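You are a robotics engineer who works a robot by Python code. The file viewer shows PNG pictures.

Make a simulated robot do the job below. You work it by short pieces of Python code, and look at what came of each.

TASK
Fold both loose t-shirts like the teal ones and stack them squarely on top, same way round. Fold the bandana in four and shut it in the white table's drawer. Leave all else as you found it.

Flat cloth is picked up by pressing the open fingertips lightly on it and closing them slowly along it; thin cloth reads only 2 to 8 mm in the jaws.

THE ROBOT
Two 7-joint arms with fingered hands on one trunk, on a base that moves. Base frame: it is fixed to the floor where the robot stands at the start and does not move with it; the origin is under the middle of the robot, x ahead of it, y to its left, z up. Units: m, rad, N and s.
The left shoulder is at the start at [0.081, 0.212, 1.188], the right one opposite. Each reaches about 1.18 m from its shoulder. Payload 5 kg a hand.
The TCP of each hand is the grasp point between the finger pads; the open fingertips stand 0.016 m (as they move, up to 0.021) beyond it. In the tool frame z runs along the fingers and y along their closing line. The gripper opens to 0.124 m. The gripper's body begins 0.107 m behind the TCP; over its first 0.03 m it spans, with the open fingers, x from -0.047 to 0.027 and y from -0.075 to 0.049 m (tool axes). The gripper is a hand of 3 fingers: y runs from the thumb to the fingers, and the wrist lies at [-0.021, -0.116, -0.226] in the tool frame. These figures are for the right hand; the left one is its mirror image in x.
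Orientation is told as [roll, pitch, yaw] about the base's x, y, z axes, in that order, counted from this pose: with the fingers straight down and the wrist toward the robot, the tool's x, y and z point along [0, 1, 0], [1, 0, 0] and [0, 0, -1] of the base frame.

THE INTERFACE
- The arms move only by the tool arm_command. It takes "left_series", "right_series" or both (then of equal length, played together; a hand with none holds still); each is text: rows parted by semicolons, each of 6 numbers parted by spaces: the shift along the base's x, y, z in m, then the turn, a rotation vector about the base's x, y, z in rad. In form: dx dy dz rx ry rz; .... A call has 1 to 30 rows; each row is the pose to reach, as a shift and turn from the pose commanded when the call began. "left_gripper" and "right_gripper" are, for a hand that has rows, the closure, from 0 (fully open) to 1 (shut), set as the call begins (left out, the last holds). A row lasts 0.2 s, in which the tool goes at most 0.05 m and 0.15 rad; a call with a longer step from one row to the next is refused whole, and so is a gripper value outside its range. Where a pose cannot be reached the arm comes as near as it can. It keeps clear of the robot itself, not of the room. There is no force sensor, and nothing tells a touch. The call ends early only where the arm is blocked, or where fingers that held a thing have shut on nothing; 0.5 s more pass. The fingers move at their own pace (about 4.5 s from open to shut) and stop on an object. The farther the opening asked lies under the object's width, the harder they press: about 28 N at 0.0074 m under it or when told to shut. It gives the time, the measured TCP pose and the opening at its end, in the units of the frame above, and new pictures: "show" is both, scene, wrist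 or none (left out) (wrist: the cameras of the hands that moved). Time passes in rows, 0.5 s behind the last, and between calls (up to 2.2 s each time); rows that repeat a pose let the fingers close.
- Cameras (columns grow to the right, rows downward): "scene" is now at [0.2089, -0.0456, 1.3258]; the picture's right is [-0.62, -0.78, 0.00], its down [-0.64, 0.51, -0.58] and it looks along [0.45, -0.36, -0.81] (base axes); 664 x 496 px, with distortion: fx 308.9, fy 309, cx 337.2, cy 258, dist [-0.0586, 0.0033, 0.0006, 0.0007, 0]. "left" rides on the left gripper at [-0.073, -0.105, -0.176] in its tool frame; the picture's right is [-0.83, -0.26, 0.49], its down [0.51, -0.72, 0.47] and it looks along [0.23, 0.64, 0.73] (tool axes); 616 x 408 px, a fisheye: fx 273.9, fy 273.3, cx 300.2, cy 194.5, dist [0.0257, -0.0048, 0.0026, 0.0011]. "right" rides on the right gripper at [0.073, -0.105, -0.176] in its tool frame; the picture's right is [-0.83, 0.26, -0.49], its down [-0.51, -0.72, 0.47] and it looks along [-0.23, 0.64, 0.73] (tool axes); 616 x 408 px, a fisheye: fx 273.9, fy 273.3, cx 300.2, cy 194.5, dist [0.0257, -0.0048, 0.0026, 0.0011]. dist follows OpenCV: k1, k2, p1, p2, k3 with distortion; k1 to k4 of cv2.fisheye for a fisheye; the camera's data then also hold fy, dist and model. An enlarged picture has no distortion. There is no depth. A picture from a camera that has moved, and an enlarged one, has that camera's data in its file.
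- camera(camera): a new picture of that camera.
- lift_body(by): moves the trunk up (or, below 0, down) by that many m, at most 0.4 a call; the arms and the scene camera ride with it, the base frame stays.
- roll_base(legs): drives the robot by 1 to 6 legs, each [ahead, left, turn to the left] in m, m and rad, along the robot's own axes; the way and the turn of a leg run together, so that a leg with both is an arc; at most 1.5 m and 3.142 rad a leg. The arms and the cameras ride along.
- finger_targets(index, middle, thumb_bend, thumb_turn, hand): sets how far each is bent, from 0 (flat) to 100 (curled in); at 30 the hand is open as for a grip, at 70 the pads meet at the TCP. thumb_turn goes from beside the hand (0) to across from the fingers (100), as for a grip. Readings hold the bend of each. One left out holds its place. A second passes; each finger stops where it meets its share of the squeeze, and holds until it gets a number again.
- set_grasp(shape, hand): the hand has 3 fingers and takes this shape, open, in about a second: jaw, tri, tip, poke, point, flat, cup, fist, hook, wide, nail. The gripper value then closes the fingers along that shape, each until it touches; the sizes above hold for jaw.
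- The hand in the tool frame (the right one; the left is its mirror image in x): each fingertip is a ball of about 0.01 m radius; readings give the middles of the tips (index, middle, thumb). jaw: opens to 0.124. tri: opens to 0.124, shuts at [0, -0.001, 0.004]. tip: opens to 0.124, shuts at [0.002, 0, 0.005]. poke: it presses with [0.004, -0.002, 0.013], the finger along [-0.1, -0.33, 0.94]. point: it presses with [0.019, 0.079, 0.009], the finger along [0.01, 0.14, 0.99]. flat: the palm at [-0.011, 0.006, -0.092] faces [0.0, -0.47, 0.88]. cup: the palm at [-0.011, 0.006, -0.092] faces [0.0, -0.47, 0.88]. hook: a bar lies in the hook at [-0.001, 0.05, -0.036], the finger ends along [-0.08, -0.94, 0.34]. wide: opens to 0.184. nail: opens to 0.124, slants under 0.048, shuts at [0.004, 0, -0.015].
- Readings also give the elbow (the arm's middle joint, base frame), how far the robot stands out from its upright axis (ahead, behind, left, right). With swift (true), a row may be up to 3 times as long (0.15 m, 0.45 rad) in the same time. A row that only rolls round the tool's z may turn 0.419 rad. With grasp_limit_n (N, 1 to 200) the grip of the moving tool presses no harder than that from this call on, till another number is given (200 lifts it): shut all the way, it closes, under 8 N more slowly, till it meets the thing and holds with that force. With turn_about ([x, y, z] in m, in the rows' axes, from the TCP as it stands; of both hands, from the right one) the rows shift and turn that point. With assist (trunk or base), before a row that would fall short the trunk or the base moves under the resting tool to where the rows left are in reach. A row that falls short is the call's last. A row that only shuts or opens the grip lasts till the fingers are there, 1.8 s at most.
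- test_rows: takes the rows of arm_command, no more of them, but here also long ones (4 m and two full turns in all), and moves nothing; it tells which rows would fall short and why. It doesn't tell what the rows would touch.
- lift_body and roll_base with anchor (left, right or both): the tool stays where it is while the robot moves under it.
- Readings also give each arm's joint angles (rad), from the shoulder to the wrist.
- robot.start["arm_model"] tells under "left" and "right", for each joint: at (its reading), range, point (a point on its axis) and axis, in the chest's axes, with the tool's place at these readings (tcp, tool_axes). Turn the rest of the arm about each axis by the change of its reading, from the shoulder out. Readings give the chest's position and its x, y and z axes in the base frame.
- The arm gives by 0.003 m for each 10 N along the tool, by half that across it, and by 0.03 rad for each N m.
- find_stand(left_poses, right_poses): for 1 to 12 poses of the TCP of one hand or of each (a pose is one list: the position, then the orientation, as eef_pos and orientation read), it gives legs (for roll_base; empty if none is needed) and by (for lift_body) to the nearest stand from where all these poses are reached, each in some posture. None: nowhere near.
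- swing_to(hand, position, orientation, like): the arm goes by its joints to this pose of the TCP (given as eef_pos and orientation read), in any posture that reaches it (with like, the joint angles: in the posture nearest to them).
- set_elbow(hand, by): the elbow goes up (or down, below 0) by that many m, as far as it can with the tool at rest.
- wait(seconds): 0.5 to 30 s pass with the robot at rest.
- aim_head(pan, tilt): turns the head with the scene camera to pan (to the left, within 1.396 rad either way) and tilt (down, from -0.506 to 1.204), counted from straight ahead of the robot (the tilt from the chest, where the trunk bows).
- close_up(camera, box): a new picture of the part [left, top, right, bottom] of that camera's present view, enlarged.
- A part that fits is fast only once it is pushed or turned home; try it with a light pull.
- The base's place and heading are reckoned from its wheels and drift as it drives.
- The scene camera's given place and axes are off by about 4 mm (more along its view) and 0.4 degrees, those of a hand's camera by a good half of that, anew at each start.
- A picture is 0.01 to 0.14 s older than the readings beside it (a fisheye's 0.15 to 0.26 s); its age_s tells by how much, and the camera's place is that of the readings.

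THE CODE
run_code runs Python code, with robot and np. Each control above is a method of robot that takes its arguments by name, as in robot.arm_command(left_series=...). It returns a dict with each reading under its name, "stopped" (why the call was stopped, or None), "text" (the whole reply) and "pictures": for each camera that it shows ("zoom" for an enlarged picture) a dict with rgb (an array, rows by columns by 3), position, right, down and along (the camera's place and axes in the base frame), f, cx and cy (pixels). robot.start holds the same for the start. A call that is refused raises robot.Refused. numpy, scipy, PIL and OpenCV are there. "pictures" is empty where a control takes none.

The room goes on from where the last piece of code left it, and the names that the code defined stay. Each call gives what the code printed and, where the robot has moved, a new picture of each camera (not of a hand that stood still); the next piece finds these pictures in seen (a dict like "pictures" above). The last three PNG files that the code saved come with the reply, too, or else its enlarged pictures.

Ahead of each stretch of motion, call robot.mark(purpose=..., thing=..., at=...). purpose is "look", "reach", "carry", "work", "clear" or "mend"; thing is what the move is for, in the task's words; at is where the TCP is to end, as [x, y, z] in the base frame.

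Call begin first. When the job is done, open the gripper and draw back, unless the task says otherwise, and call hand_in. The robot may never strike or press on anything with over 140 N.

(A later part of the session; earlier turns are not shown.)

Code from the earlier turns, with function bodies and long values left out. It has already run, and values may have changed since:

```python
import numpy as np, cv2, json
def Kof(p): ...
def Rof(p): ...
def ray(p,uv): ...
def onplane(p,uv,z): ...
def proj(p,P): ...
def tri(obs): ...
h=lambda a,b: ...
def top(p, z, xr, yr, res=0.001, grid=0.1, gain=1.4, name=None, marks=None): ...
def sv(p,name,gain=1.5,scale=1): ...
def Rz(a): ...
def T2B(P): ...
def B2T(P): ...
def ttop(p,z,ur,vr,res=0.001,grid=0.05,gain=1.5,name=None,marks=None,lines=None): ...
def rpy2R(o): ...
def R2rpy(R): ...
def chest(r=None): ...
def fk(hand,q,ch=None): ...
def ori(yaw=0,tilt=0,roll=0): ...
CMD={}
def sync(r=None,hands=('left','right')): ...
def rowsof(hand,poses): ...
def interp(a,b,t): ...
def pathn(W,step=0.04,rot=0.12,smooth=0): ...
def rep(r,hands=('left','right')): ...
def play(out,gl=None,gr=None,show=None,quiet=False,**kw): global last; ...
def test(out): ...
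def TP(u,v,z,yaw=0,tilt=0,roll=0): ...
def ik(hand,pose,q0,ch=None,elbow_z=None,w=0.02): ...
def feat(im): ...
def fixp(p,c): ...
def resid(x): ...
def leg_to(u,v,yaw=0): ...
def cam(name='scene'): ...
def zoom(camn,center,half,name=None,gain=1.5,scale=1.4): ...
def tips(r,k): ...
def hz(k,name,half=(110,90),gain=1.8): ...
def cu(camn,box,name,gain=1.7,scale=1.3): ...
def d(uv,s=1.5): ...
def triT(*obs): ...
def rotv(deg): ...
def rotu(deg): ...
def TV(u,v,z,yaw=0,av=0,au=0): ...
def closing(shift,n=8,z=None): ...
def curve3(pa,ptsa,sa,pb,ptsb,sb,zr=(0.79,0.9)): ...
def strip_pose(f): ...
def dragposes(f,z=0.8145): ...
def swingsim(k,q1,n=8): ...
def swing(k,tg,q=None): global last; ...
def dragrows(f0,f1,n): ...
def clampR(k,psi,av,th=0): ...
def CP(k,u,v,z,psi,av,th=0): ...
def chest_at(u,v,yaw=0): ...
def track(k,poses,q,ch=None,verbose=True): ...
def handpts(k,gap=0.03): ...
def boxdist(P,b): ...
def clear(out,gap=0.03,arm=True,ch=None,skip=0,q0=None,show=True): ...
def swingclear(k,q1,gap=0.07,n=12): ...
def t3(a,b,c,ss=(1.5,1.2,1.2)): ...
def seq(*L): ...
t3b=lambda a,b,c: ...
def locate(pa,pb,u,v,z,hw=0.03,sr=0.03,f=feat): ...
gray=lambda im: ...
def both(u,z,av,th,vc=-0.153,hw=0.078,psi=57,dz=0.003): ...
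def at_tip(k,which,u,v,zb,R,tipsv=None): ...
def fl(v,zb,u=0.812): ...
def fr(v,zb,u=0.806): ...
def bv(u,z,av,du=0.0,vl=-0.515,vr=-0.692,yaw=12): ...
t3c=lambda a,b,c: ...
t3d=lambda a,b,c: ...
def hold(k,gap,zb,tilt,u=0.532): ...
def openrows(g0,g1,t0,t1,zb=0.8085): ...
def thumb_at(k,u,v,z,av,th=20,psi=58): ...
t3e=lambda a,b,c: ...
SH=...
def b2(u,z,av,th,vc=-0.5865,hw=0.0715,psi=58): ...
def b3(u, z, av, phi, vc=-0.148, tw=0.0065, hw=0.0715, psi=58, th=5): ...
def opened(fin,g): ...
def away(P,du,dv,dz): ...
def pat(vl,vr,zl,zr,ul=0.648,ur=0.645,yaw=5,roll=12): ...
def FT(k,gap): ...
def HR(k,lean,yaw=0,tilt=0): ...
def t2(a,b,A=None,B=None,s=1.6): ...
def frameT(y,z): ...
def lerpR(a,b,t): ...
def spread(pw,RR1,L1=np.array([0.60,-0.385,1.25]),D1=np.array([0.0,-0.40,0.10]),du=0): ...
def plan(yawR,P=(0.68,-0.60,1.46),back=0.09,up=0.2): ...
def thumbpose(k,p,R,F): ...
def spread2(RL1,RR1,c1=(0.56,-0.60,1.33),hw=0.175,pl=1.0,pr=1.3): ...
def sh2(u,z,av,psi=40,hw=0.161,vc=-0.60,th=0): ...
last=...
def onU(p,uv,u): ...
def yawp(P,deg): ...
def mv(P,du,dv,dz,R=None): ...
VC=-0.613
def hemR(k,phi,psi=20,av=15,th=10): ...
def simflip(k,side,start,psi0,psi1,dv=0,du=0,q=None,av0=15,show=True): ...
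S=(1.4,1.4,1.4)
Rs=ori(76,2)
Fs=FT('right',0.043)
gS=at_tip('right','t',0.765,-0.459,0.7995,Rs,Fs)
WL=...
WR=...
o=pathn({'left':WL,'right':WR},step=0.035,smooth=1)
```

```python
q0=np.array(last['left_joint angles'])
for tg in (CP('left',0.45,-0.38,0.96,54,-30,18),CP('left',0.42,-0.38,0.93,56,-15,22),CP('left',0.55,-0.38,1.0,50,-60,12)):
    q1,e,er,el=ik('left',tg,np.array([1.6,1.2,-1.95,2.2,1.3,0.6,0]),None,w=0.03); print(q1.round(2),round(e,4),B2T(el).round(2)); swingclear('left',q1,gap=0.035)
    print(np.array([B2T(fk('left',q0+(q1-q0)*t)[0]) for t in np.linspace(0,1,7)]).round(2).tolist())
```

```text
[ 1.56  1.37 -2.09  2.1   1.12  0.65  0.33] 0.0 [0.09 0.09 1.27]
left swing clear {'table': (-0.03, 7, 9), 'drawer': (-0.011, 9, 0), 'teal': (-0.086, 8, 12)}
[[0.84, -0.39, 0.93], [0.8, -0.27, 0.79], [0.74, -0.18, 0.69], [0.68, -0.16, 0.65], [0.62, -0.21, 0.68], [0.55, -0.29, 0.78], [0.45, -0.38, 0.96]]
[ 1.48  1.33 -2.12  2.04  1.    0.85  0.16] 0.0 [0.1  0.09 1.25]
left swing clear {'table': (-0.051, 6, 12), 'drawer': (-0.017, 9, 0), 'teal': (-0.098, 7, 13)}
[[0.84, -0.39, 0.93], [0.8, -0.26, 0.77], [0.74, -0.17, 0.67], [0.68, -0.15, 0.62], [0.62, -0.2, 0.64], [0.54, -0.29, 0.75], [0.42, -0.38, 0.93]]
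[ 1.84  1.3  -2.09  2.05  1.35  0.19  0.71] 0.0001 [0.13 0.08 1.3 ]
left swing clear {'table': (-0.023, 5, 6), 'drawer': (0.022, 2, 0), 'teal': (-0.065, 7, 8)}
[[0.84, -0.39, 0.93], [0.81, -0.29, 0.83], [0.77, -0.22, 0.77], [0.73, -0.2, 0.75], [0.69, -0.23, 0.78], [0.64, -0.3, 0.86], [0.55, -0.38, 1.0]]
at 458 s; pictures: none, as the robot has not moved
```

```python
for tg in (CP('left',0.78,-0.39,1.02,40,-115,0),CP('left',0.72,-0.39,1.06,45,-110,0),CP('left',0.76,-0.40,1.04,45,-120,0)):
  for ez in (None,1.3):
    q1,e,er,el=ik('left',tg,np.array([1.9,0.6,-2.2,1.0,2.6,-1.1,0.2]),None,elbow_z=ez,w=0.03); print(q1.round(2),round(e,4),B2T(el).round(2)); swingclear('left',q1,gap=0.035)
    print(np.array([B2T(fk('left',q0+(q1-q0)*t)[0]) for t in np.linspace(0,1,6)]).round(2).tolist())
```

```text
[ 2.1   0.68 -2.25  1.26  2.51 -0.68  0.43] 0.0 [ 0.36 -0.09  1.39]
left swing clear {}
[[0.84, -0.39, 0.93], [0.85, -0.37, 0.92], [0.84, -0.35, 0.93], [0.83, -0.35, 0.95], [0.81, -0.36, 0.98], [0.78, -0.39, 1.02]]
[ 1.84  0.77 -1.77  1.26  2.06 -0.86  0.64] 0.0 [ 0.34 -0.06  1.31]
left swing clear {'table': (0.041, 4, 1), 'drawer': (0.063, 4, 1)}
[[0.84, -0.39, 0.93], [0.82, -0.36, 0.89], [0.81, -0.35, 0.88], [0.79, -0.35, 0.9], [0.79, -0.37, 0.94], [0.78, -0.39, 1.02]]
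[ 2.24  0.84 -2.32  1.56  2.47 -0.5   0.49] 0.0 [ 0.3  -0.03  1.42]
left swing clear {}
[[0.84, -0.39, 0.93], [0.85, -0.35, 0.93], [0.84, -0.33, 0.94], [0.81, -0.33, 0.96], [0.77, -0.35, 1.0], [0.72, -0.39, 1.06]]
[ 1.83  0.96 -1.69  1.56  1.94 -0.74  0.79] 0.0001 [0.28 0.   1.31]
left swing clear {'table': (0.022, 4, 1), 'drawer': (0.044, 4, 1), 'teal': (0.052, 5, 7)}
[[0.84, -0.39, 0.93], [0.81, -0.35, 0.87], [0.78, -0.34, 0.86], [0.76, -0.35, 0.89], [0.75, -0.37, 0.96], [0.72, -0.39, 1.06]]
[ 2.12  0.71 -2.25  1.3   2.57 -0.72  0.49] 0.0 [ 0.35 -0.08  1.4 ]
left swing clear {}
[[0.84, -0.39, 0.93], [0.84, -0.37, 0.93], [0.84, -0.35, 0.94], [0.82, -0.36, 0.96], [0.8, -0.37, 0.99], [0.76, -0.4, 1.04]]
[ 1.84  0.8  -1.74  1.3   2.11 -0.9   0.72] 0.0 [ 0.33 -0.05  1.31]
left swing clear {'table': (0.044, 4, 1), 'drawer': (0.066, 4, 1)}
[[0.84, -0.39, 0.93], [0.82, -0.36, 0.89], [0.8, -0.35, 0.88], [0.79, -0.36, 0.91], [0.77, -0.38, 0.96], [0.76, -0.4, 1.04]]
at 458 s; pictures: none, as the robot has not moved
```

```python
tg=CP('left',0.72,-0.39,1.06,45,-110,0)
q1,e,er,el=ik('left',tg,np.array([1.9,0.6,-2.2,1.0,2.6,-1.1,0.2]),None,w=0.03)
robot.mark(purpose='reach',thing='purple t-shirt, left hem corner and left sleeve',at=[float(x) for x in T2B([0.42,-0.45,0.79])])
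swing('left',tg,q1); sync()
WL=[CP('left',0.62,-0.385,1.04,48,-85,5),CP('left',0.51,-0.38,0.99,52,-50,14),CP('left',0.40,-0.375,0.90,56,-12,22),thumb_at('left',0.408,-0.368,0.775,15,24),thumb_at('left',0.428,-0.398,0.745,36)]
o=pathn({'left':WL,'right':WR},step=0.035,smooth=1); r=test(o); clear(o,gap=0.056)
```

```text
left T [ 0.7204 -0.3893  1.0599] err [0. 0. 0.] rot 0.000 gap 0.0328 bend [60.0, 60.0, 59.0, 100.0] q [2.204, 0.86, -2.264, 1.56, 2.391, -0.52, 0.55] elbow [ 0.3  -0.03  1.41]
25 rows: every row is in reach
left fingertips at the last pose, as now bent (base frame): [[0.446, -0.373, 0.796], [0.461, -0.358, 0.808], [0.469, -0.348, 0.756]]
right fingertips at the last pose, as now bent (base frame): [[0.814, -0.296, 0.857], [0.838, -0.299, 0.857], [0.817, -0.348, 0.857]]
left clear {'table': (0.019, 22, 2), 'drawer': (0.018, 24, 2)} ik worst 0.0003 q end [ 1.16  0.84 -2.15  1.37  0.77  1.67 -0.54]
right clear {'table': (0.044, 24, 2)} ik worst 0.0 q end [ 1.6   0.16 -1.64  0.92  1.89 -0.77 -0.78]
at 462 s; pictures: scene, left
```

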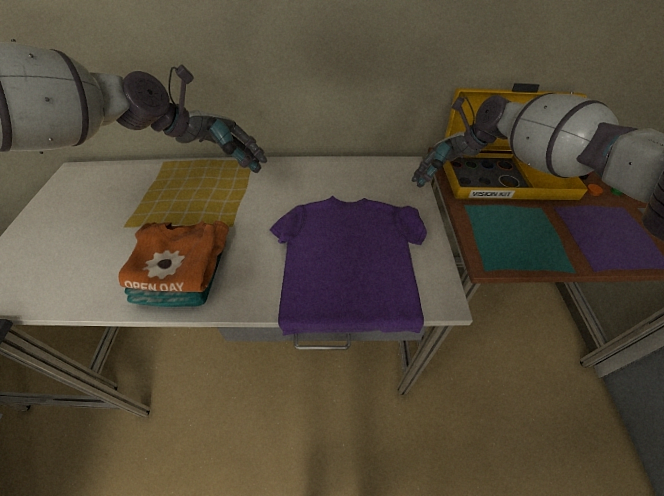

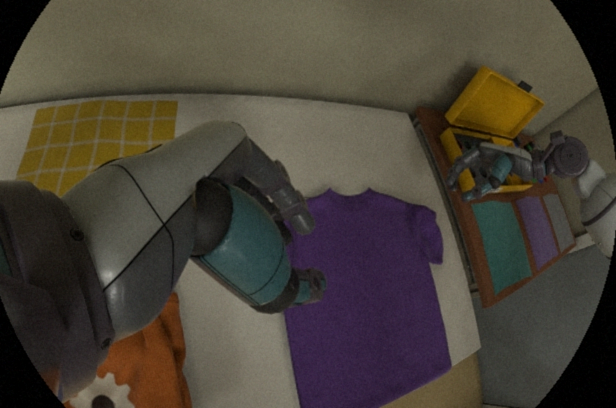

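```python
def flip(side,Ph,Ps,xe_h=0.030,xe_s=0.028,ze=0.835,tilt_h=-38,tilt_s=55,n=8):
    """side 'L': left hand on the hem corner (pose Ph), right on the sleeve (pose Ps); mirrored for 'R'"""
    s=1 if side=='L' else -1; kh,ks=('left','right') if s==1 else ('right','left')
    W={kh:[],ks:[]}; H=B2T(Ph[0]); Sp=B2T(Ps[0]); xh=s*(H[1]-VC); xs=s*(Sp[1]-VC)
    Rmid=ori(-s*80,25); Rend=ori(-s*88,tilt_h); Rse=ori(s*84,tilt_s)
    for t in np.linspace(0,1,n+1)[1:]:
        a=np.pi*t
        x=(xh+xe_h)/2+(xh-xe_h)/2*np.cos(a); z=H[2]+(ze-H[2])*t+0.050*np.sin(a)
        R=lerpR(Ph[1],Rmid,t/0.45) if t<0.45 else lerpR(Rmid,Rend,(t-0.45)/0.55)
        W[kh].append((T2B([H[0],VC+s*x,z]),R))
        x=(xs+xe_s)/2+(xs-xe_s)/2*np.cos(a); z=Sp[2]+(ze-Sp[2])*t+0.052*np.sin(a)
        W[ks].append((T2B([Sp[0]+0.004*t,VC+s*x,z]),lerpR(Ps[1],Rse,max(0,(t-0.2)/0.8))))
    return W
def armdist(out,q0):
    q=dict(q0); best=(9,0)
    for i in range(len(out['left'])):
        X={}
        for k in out:
            q[k]=ik(k,out[k][i],q[k],None,w=0.03)[0]; pts=fk(k,q[k])[2]; P,rad=handpts(k,0.03); p,R=out[k][i]
            X[k]=(np.r_[p+P@R.T,[pts[3]+(pts[5]-pts[3])*t for t in (0,0.25,0.5,0.6,0.75)]],np.r_[rad,0.07,0.05,0.075,0.075,0.055])
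        D=np.linalg.norm(X['left'][0][:,None]-X['right'][0][None],axis=2)-X['left'][1][:,None]-X['right'][1][None]
        if D.min()<best[0]: best=(round(float(D.min()),3),i)
    print('arm distance',best)
qs=clear(o,gap=0.056,show=False)
Ph=at_tip('left','t',0.420,-0.458,0.786-0.01,clampR('left',58,16,18),SH['left']); Ps=mv(gS,-0.005,-0.02,0)
sv_=dict(CMD); CMD.update({'left':Ph,'right':Ps}); of=pathn(flip('L',Ph,Ps),step=0.015,rot=0.13); CMD.update(sv_)
clear(of,gap=0.004,q0=qs); armdist(of,qs); print(len(of['left']))
```

```text
left clear {'table': (0.011, 0, 1), 'drawer': (0.028, 0, 2)} ik worst 0.0 q end [ 2.1   0.14 -2.39  1.94  1.51 -0.78  0.19]
right clear {'table': (0.008, 0, 0), 'drawer': (0.03, 0, 0), 'brown': (0.033, 19, 13)} ik worst 0.0 q end [ 1.21  0.23 -0.89  0.49  2.55 -1.33 -1.96]
arm distance (0.13, 19)
20
at 462 s; pictures: none, as the robot has not moved
```

```python
play(o,gl=0.55,gr=0.65)
Zs=zoom('scene',[0.42,-0.44,0.78],(50,40),'zs.png',2.4,1.4)
Zl=hz('left','zl.png',(100,85),2.6)
Zr=zoom('right',[0.77,-0.43,0.81],(100,90),'zr.png',2.6,1.2)
print(tips(last,'left'),tips(last,'right'))
```

```text
left T [ 0.4091 -0.4064  0.7796] err [-0.0004 -0.0003  0.0007] rot 0.005 gap 0.054 bend [52.0, 52.0, 54.0, 100.0] q [0.138, 0.237, 0.106, 1.374, 2.41, -1.649, -2.555] elbow [-0.06 -0.26  0.86]
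right T [ 0.7726 -0.4276  0.8608] err [-0.0003 -0.      0.0012] rot 0.004 gap 0.0414 bend [56.0, 56.0, 57.0, 100.0] q [1.597, 0.159, -1.623, 0.925, 1.878, -0.773, -0.775] elbow [ 0.44 -0.83  1.19]
[[ 0.3907 -0.4257  0.8078]
 [ 0.4082 -0.4125  0.8194]
 [ 0.4263 -0.3975  0.7469]] [[ 0.7725 -0.3952  0.8569]
 [ 0.7963 -0.4009  0.8573]
 [ 0.7654 -0.4593  0.8563]]
at 469 s; pictures: scene, right, left, zs.png, zl.png, zr.png
```

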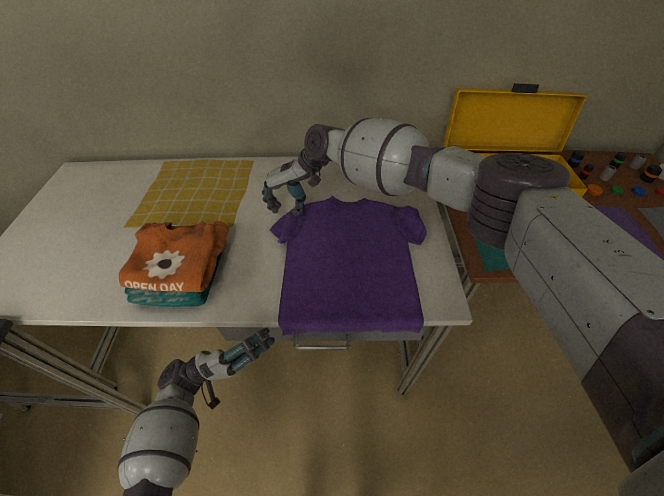

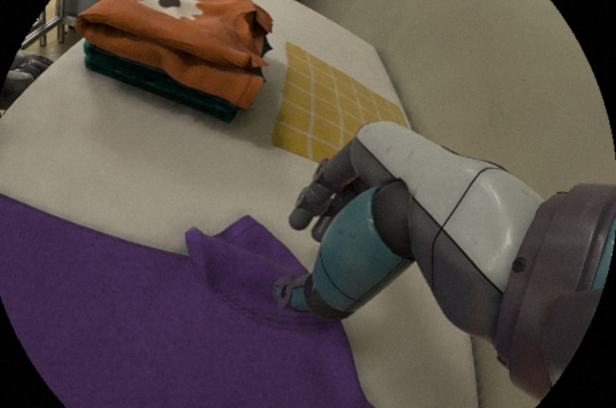

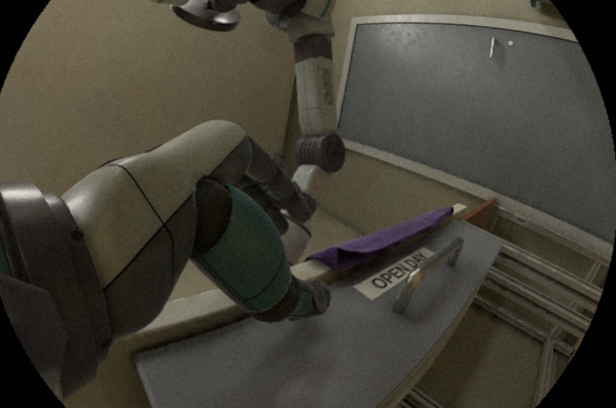

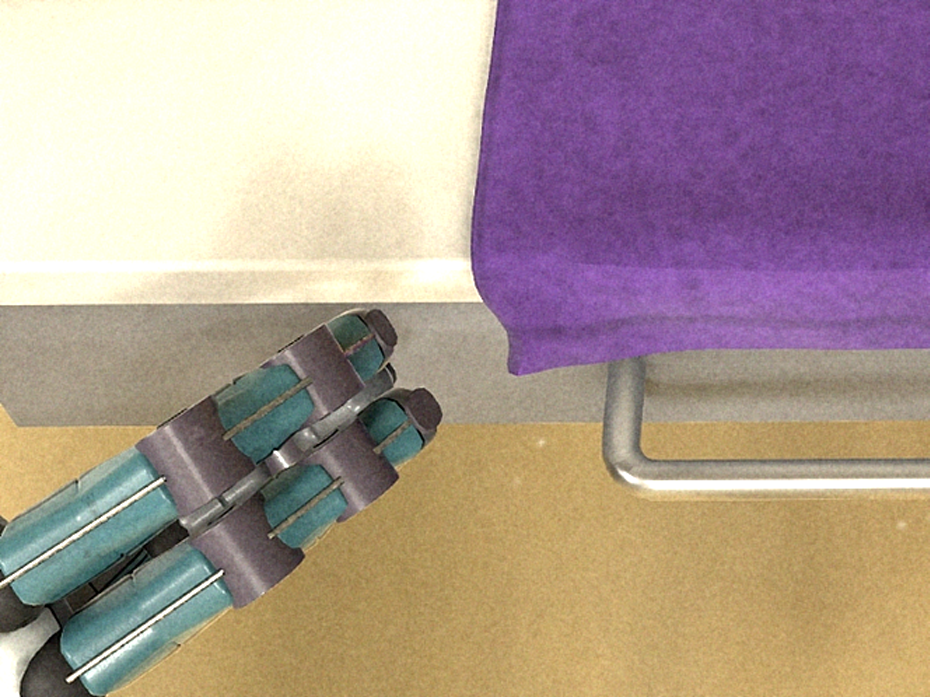

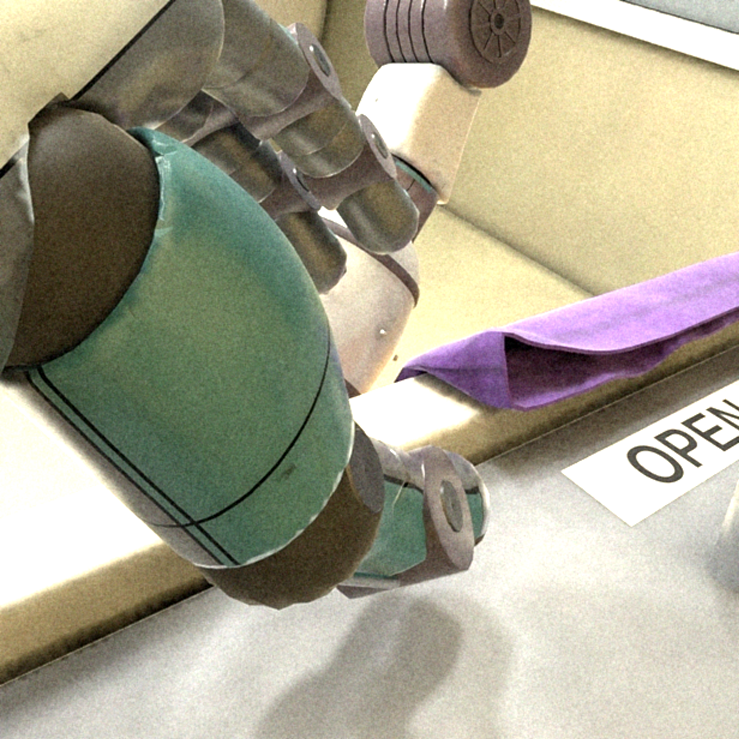

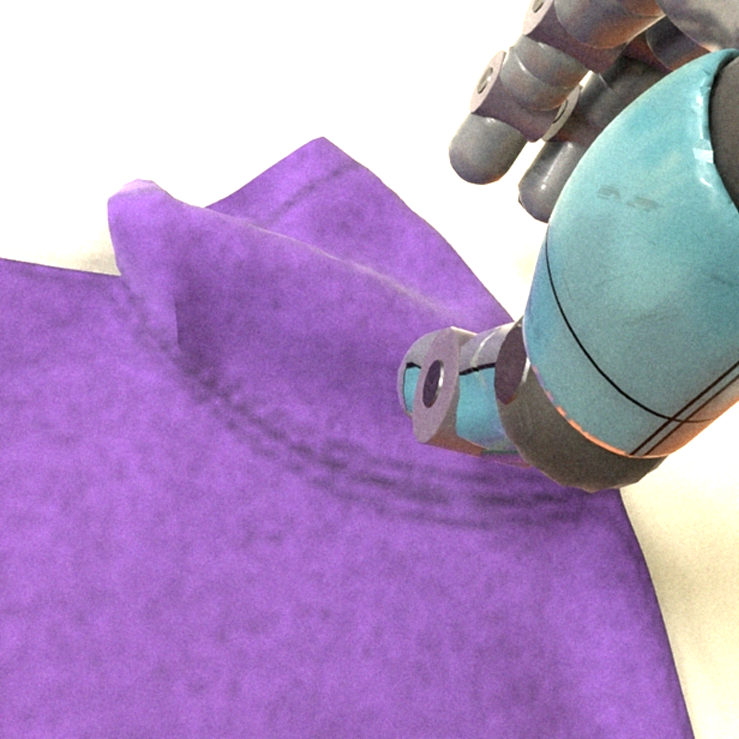

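```python
S=(1.4,1.2,1.2)
print('corner',t3((510,374),None,(503,332),S)); print('seam at table edge',t3((472,262),None,(398,378),S)); print('lower lip',t3((507,335),None,(510,407),S))
Wsc=[thumb_at('left',0.435,-0.455,0.752,38),thumb_at('left',0.427,-0.462,0.770,28),thumb_at('left',0.421,-0.461,0.782,18)]
Ph=at_tip('left','t',0.421,-0.461,0.789-0.01,clampR('left',58,14,18),SH['left'])
Wf=flip('L',Ph,Ps,tilt_s=35)
ot=pathn({'left':Wsc+[Ph]+Wf['left'],'right':[gS,gS,Ps,Ps]+Wf['right']},step=0.03,rot=0.15); test(ot); clear(ot,gap=0.03)
```

```text
corner (array([ 0.4155, -0.4504,  0.7751]), array([0.0002, 0.0002]))
seam at table edge (array([ 0.4401, -0.4389,  0.7975]), array([0.0012, 0.0012]))
lower lip (array([ 0.4319, -0.4465,  0.7647]), array([0.0006, 0.0006]))
23 rows: every row is in reach
left fingertips at the last pose, as now bent (base frame): [[0.487, -0.556, 0.808], [0.512, -0.552, 0.808], [0.486, -0.498, 0.856]]
right fingertips at the last pose, as now bent (base frame): [[0.833, -0.45, 0.85], [0.857, -0.449, 0.85], [0.843, -0.502, 0.816]]
left clear {'table': (0.006, 2, 2), 'drawer': (0.016, 1, 2), 'handle': (0.047, 1, 2)} ik worst 0.0 q end [ 0.92  0.33 -1.03  1.93  0.73 -1.93 -0.35]
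right clear {'table': (-0.0, 6, 2), 'drawer': (0.022, 6, 2)} ik worst 0.0 q end [ 1.26  0.37 -1.1   0.81  2.35 -1.05 -1.67]
at 469 s; pictures: scene
```

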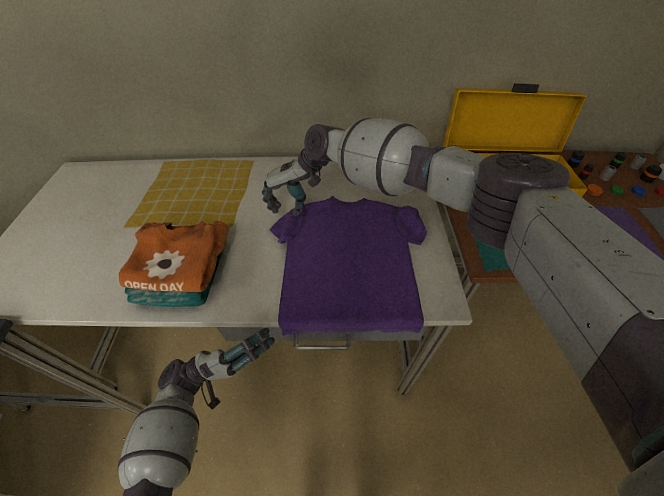

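```python
Wsc=[thumb_at('left',0.438,-0.452,0.748,40),thumb_at('left',0.4385,-0.465,0.757,40),thumb_at('left',0.428,-0.466,0.770,30),thumb_at('left',0.4235,-0.464,0.783,18)]
gS2=mv(gS,-0.004,0,-0.0005)
o=pathn({'left':Wsc,'right':[mv(gS2,0,0,0.018),mv(gS2,0,0,0.008),mv(gS2,0,0,0.002),gS2]},step=[0.016,0.008,0.008,0.008]); r=test(o); clear(o,gap=0.054)
play(o)
Zs=zoom('scene',[0.42,-0.45,0.78],(45,35),'zs.png',2.4,1.4)
Zl=hz('left','zl.png',(80,65),2.6)
Zr=hz('right','zr.png',(90,80),2.6)
print(tips(last,'left'),tips(last,'right'))
```

```text
11 rows: every row is in reach
left fingertips at the last pose, as now bent (base frame): [[0.468, -0.44, 0.853], [0.486, -0.424, 0.86], [0.479, -0.41, 0.784]]
right fingertips at the last pose, as now bent (base frame): [[0.811, -0.291, 0.812], [0.834, -0.293, 0.812], [0.812, -0.354, 0.812]]
left clear {'table': (0.005, 7, 2), 'drawer': (0.008, 5, 2), 'handle': (0.035, 3, 2)} ik worst 0.0 q end [ 0.04  0.22  0.05  1.66  2.34 -1.28 -2.22]
right clear {'table': (-0.001, 10, 2), 'drawer': (0.021, 10, 2)} ik worst 0.0 q end [ 1.54  0.13 -1.62  0.86  1.88 -0.75 -0.84]
left T [ 0.4162 -0.4725  0.8209] err [-0.0002 -0.0004 -0.    ] rot 0.008 gap 0.054 bend [52.0, 52.0, 54.0, 100.0] q [0.037, 0.216, 0.044, 1.655, 2.335, -1.285, -2.231] elbow [-0.11 -0.27  0.87]
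right T [ 0.7695 -0.4271  0.8164] err [0.0006 0.0006 0.0023] rot 0.003 gap 0.0416 bend [56.0, 56.0, 57.0, 100.0] q [1.545, 0.129, -1.625, 0.857, 1.89, -0.749, -0.84] elbow [ 0.43 -0.82  1.17]
[[ 0.4073 -0.4919  0.8533]
 [ 0.4275 -0.4787  0.8591]
 [ 0.4225 -0.4635  0.7845]] [[ 0.7694 -0.3948  0.8124]
 [ 0.7932 -0.4005  0.8128]
 [ 0.7623 -0.4589  0.8119]]
at 472 s; pictures: scene, right, left, zs.png, zl.png, zr.png
```

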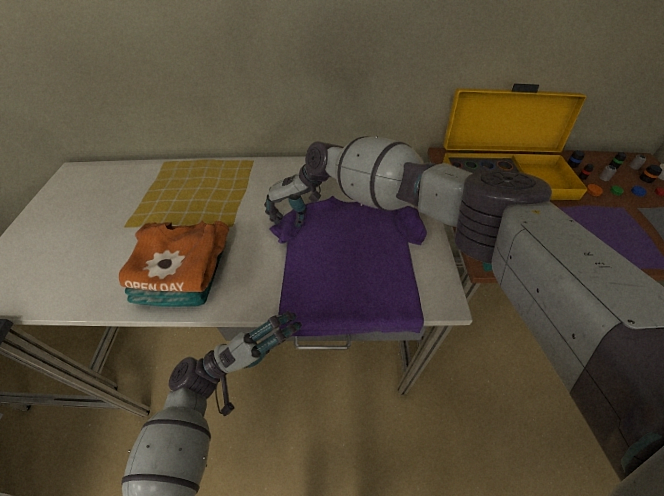

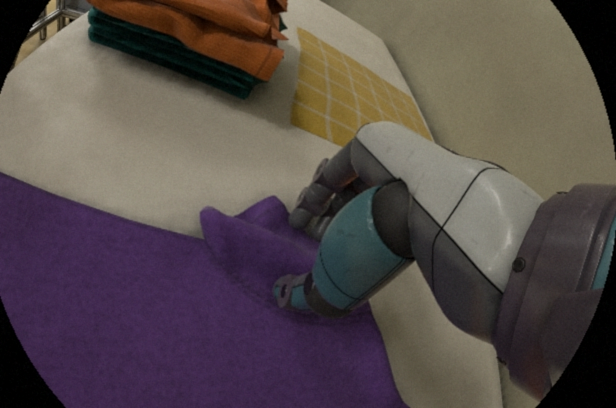

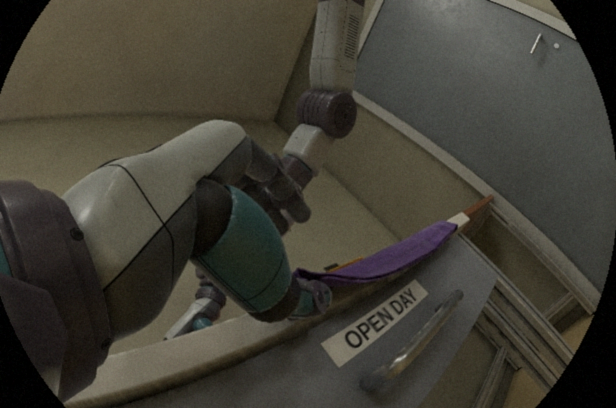

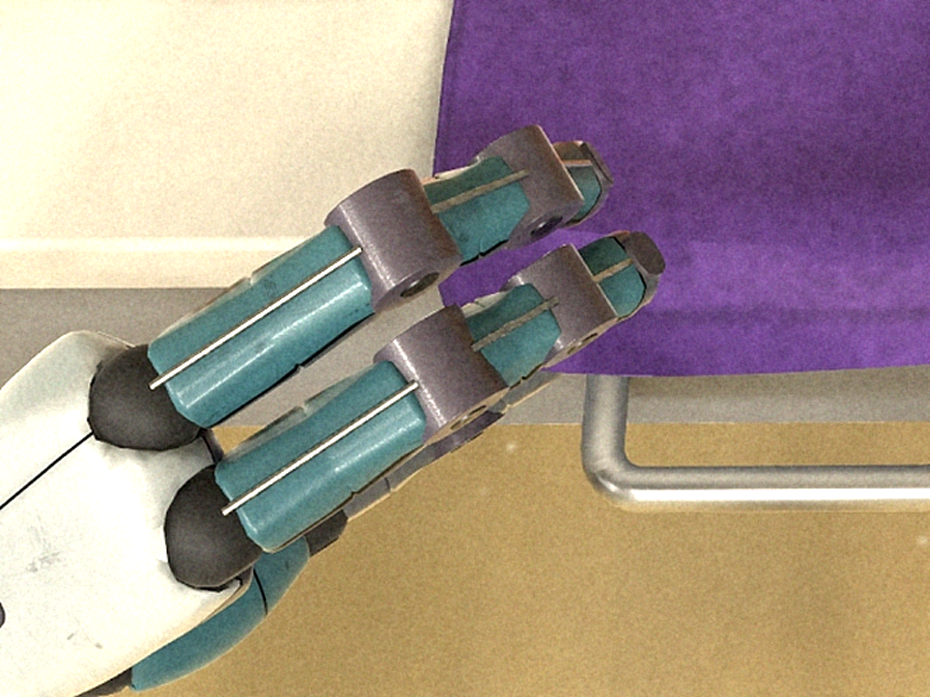

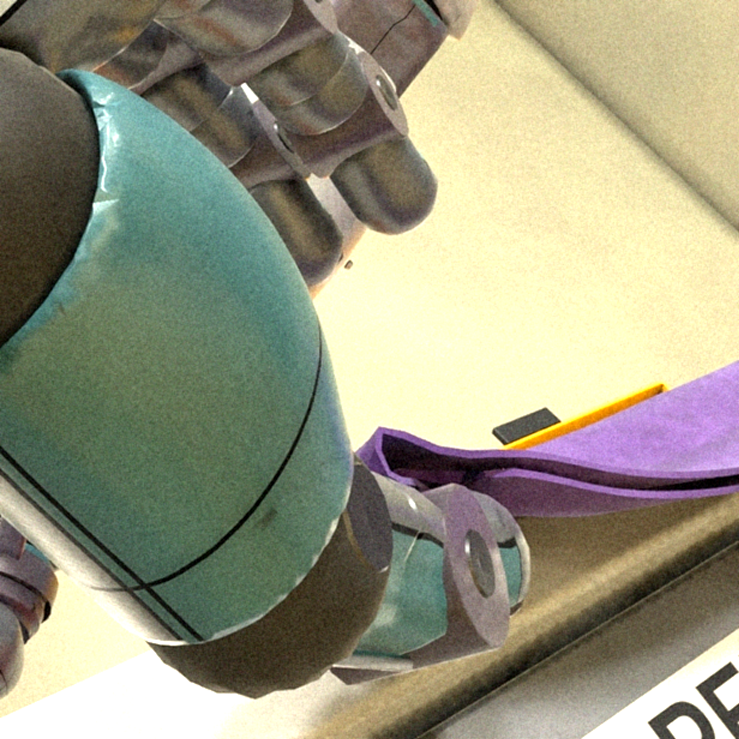

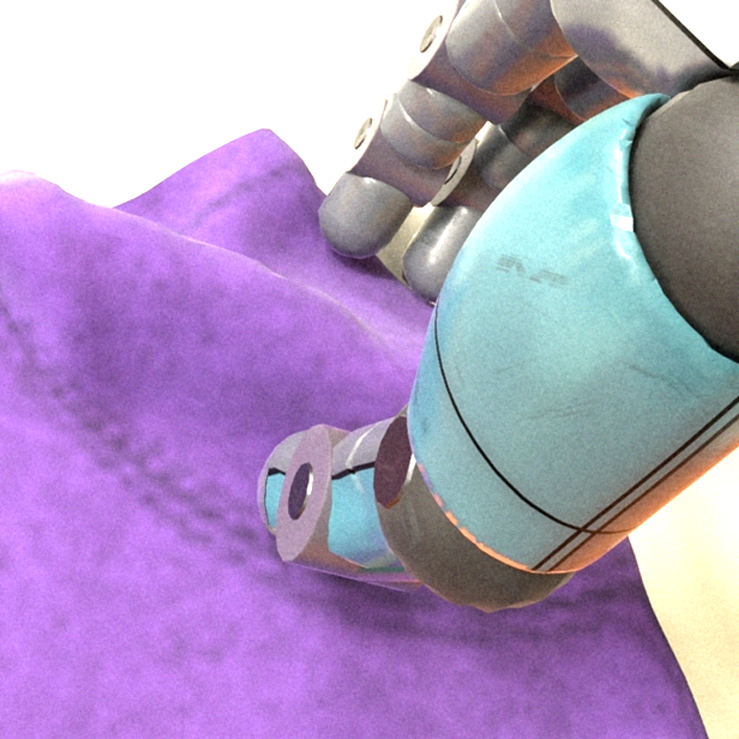

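```python
Ph=at_tip('left','t',0.4225,-0.463,0.790-0.01,clampR('left',58,12,18),SH['left'])
oc={'left':[interp(CMD['left'],Ph,min(1,(i+1)/9)) for i in range(12)],'right':closing({'right':-0.02},n=12)['right']}
play(oc,gl=1.0,gr=1.0)
Zs=zoom('scene',[0.42,-0.45,0.78],(45,35),'zs.png',2.4,1.2)
Zl=hz('left','zl.png',(80,65),2.6)
Zr=hz('right','zr.png',(90,80),2.6)
Ph,Ps=CMD['left'],CMD['right']; print(B2T(Ph[0]),B2T(Ps[0]))
```

```text
left T [ 0.4194 -0.4625  0.8025] err [-0.0005  0.      0.0011] rot 0.005 gap 0.0 bend [69.0, 71.0, 70.0, 100.0] q [0.044, 0.223, 0.045, 1.606, 2.351, -1.278, -2.171] elbow [-0.11 -0.26  0.87]
right T [ 0.7644 -0.4469  0.8166] err [0.0004 0.0002 0.0028] rot 0.005 gap 0.0 bend [70.0, 71.0, 70.0, 100.0] q [1.541, 0.178, -1.621, 0.916, 1.876, -0.744, -0.827] elbow [ 0.43 -0.84  1.17]
[ 0.4199 -0.4627  0.8014] [ 0.764  -0.447   0.8138]
at 476 s; pictures: scene, right, left, zs.png, zl.png, zr.png
```

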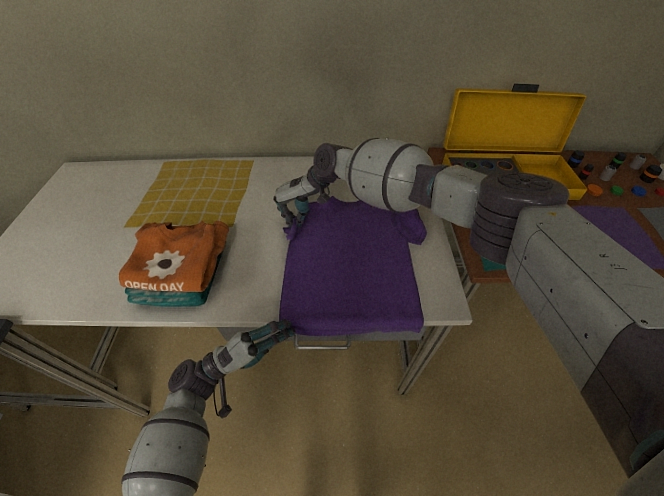

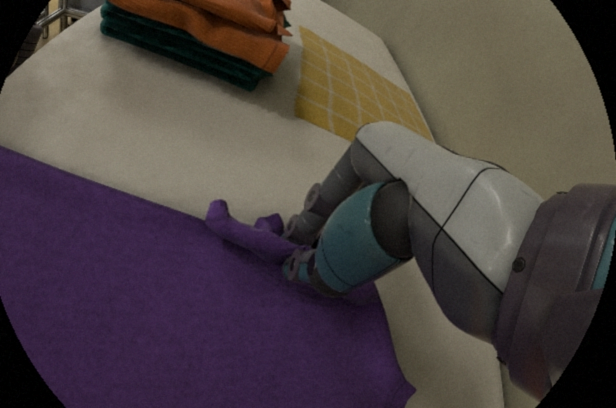

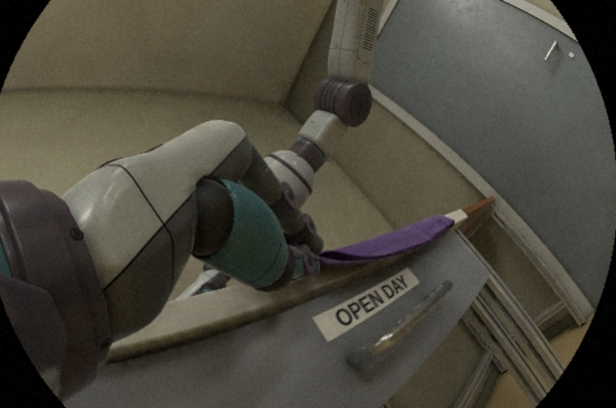

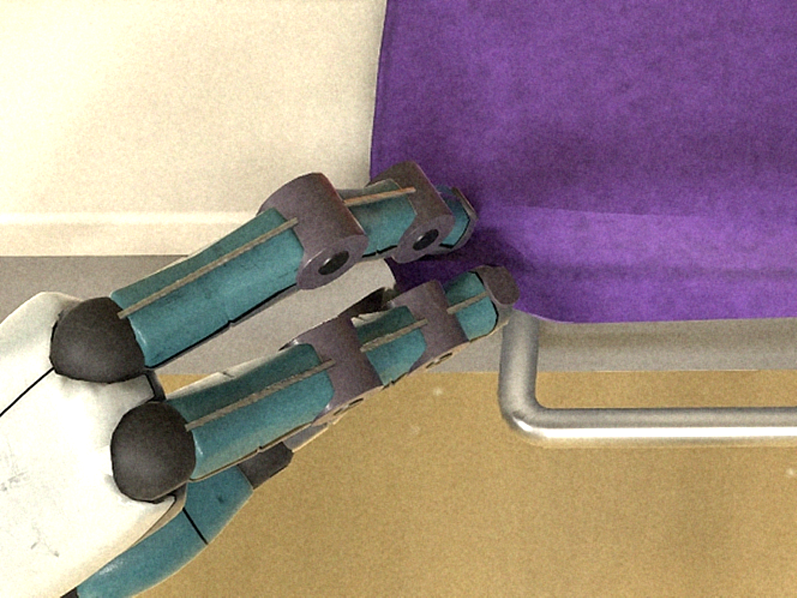

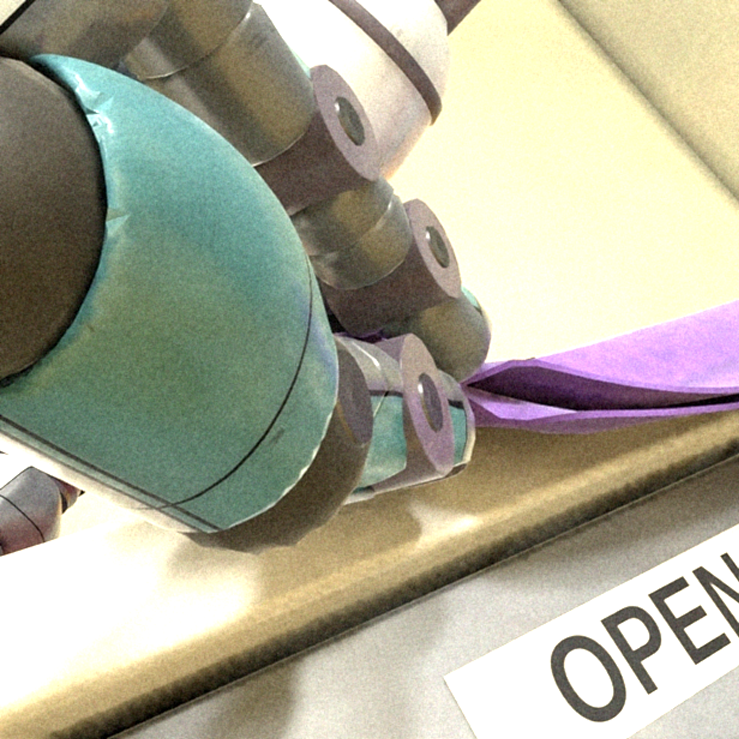

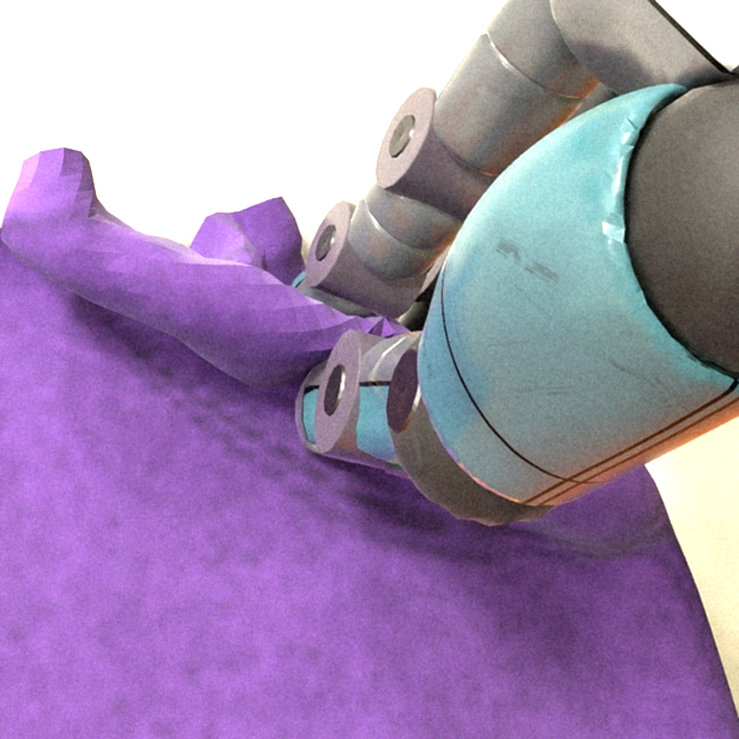

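```python
Wf=flip('L',Ph,Ps,xe_h=0.032,xe_s=0.024,ze=0.835,tilt_s=35)
of=pathn(Wf,step=[0.007,0.01,0.013,0.015,0.015,0.015,0.012,0.012],rot=0.12); r=test(of); clear(of,gap=0.004); n=len(of['left'])
robot.mark(purpose='work',thing='purple t-shirt, fold the left side in',at=[float(x) for x in of['left'][-1][0]])
ih=int(np.argmax([p[0][2] for p in of['right']])); print(n,ih)
play({k:v[:ih+1] for k,v in of.items()})
Zs=zoom('scene',[0.62,-0.56,0.82],(130,100),'zs.png',2.2,1.5)
Zl=zoom('left',[0.55,-0.53,0.83],(170,140),'zl.png',2.6,1.2)
Zr=zoom('right',[0.68,-0.52,0.83],(170,140),'zr.png',2.6,1.2)
```

```text
25 rows: every row is in reach
left fingertips at the last pose, as now bent (base frame): [[0.484, -0.528, 0.829], [0.505, -0.525, 0.827], [0.492, -0.516, 0.838]]
right fingertips at the last pose, as now bent (base frame): [[0.828, -0.477, 0.835], [0.854, -0.476, 0.835], [0.841, -0.49, 0.826]]
left clear {'table': (0.009, 0, 2), 'drawer': (0.027, 0, 2)} ik worst 0.0 q end [ 0.94  0.34 -1.05  1.93  0.75 -1.92 -0.34]
right clear {'table': (0.005, 0, 0), 'drawer': (0.027, 0, 0)} ik worst 0.0 q end [ 1.26  0.38 -1.1   0.83  2.35 -1.04 -1.67]
25 12
left T [ 0.4201 -0.5229  0.8681] err [ 0.0004 -0.001  -0.0001] rot 0.004 gap 0.0 bend [70.0, 70.0, 70.0, 100.0] q [0.475, 0.738, -0.511, 2.112, 1.389, -1.028, -0.792] elbow [ 0.07 -0.06  0.97]
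right T [ 0.7659 -0.5184  0.8775] err [-0.     -0.0004  0.0011] rot 0.006 gap 0.0 bend [70.0, 71.0, 70.0, 100.0] q [1.494, 0.387, -1.445, 1.082, 2.047, -0.782, -1.066] elbow [ 0.41 -0.94  1.16]
at 480 s; pictures: scene, right, left, zs.png, zl.png, zr.png
```

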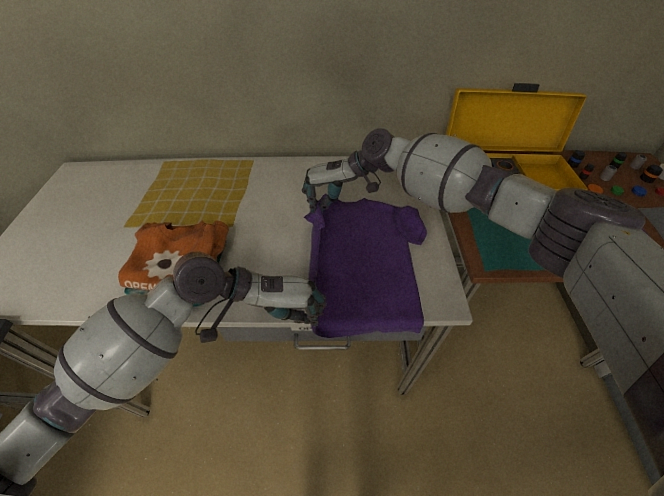

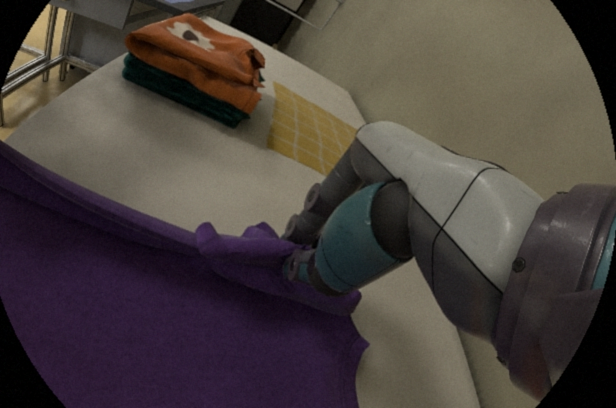

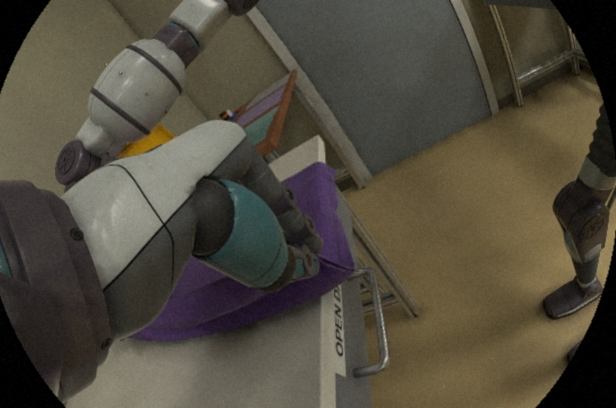

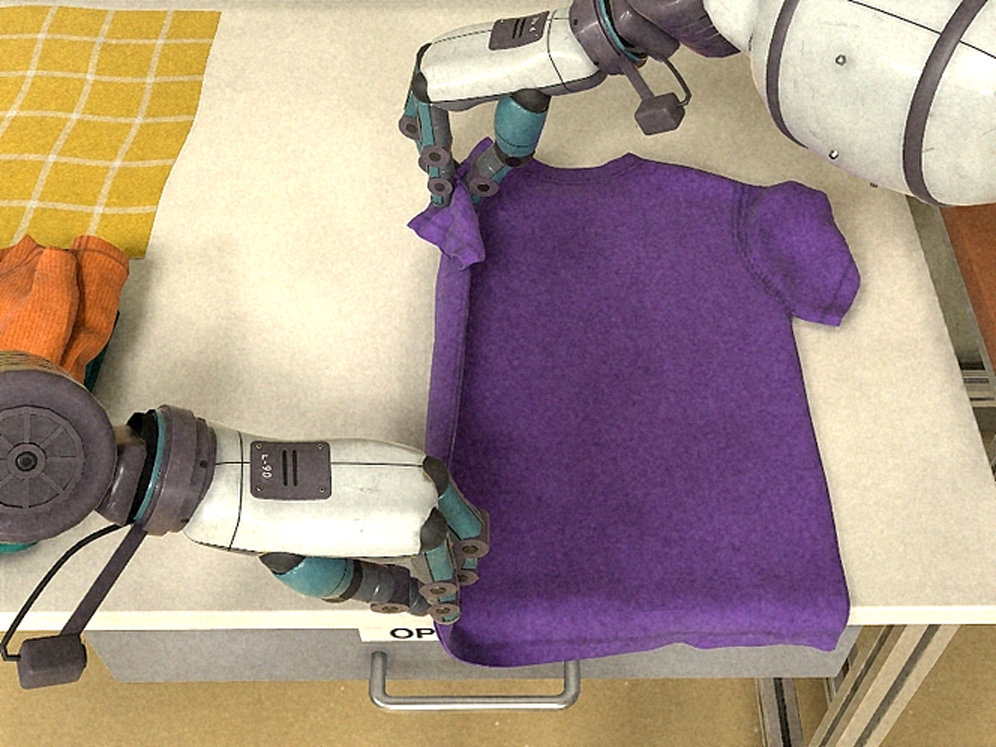

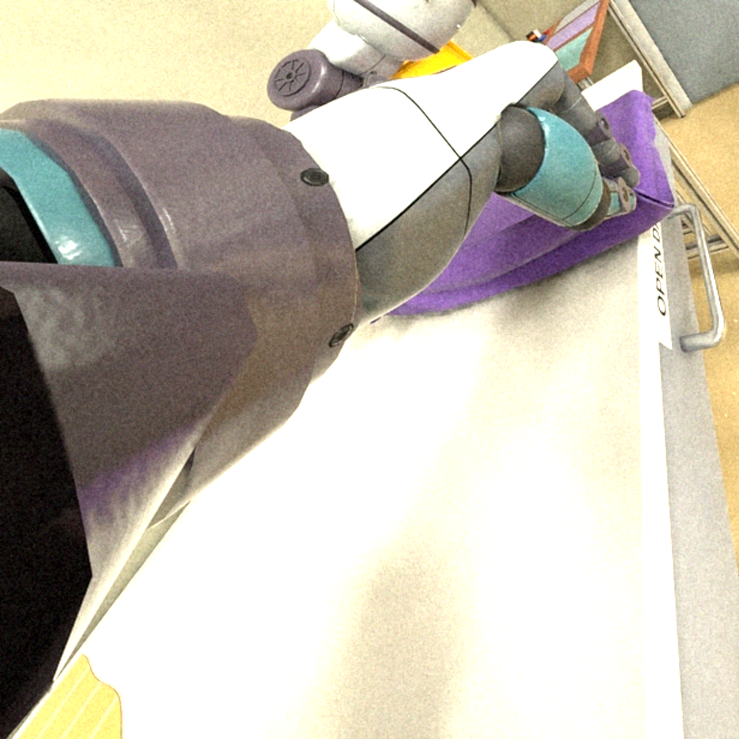

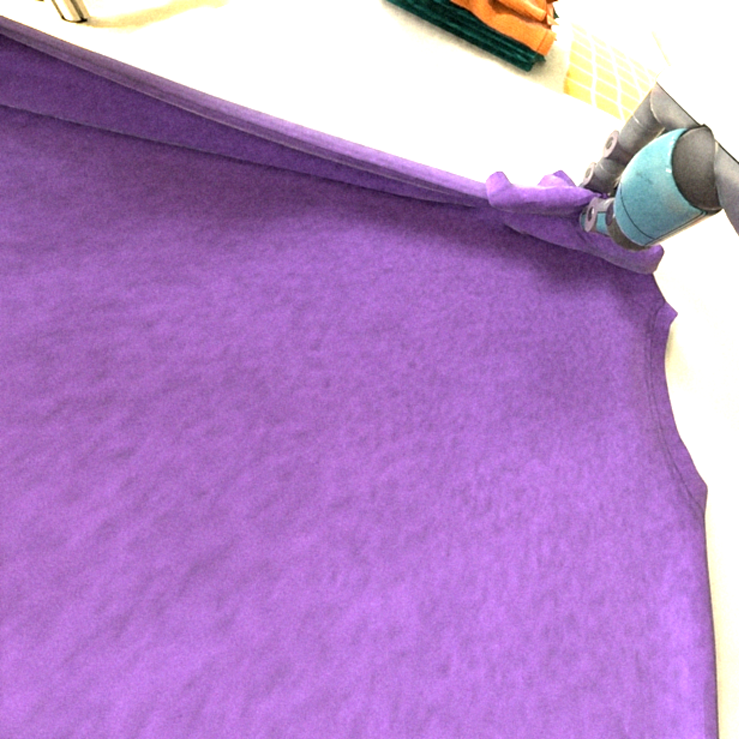

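```python
play({k:v[ih+1:] for k,v in of.items()})
Zs=zoom('scene',[0.62,-0.60,0.82],(130,100),'zs.png',2.2,1.5)
Zl=zoom('left',[0.47,-0.56,0.82],(130,110),'zl.png',2.6,1.2)
Zr=zoom('right',[0.72,-0.56,0.82],(170,140),'zr.png',2.6,1.2)
```

```text
left T [ 0.4193 -0.5813  0.8353] err [-0.0005 -0.0003  0.0003] rot 0.007 gap 0.0 bend [70.0, 70.0, 70.0, 100.0] q [1.052, 0.391, -1.182, 1.932, 0.853, -1.831, -0.25] elbow [ 0.3  -0.22  1.  ]
right T [ 0.7669 -0.5893  0.8361] err [-0.001  -0.0005  0.0011] rot 0.005 gap 0.0 bend [70.0, 71.0, 70.0, 100.0] q [1.258, 0.387, -1.107, 0.836, 2.361, -1.044, -1.665] elbow [ 0.36 -0.95  1.08]
at 484 s; pictures: scene, right, left, zs.png, zl.png, zr.png
```

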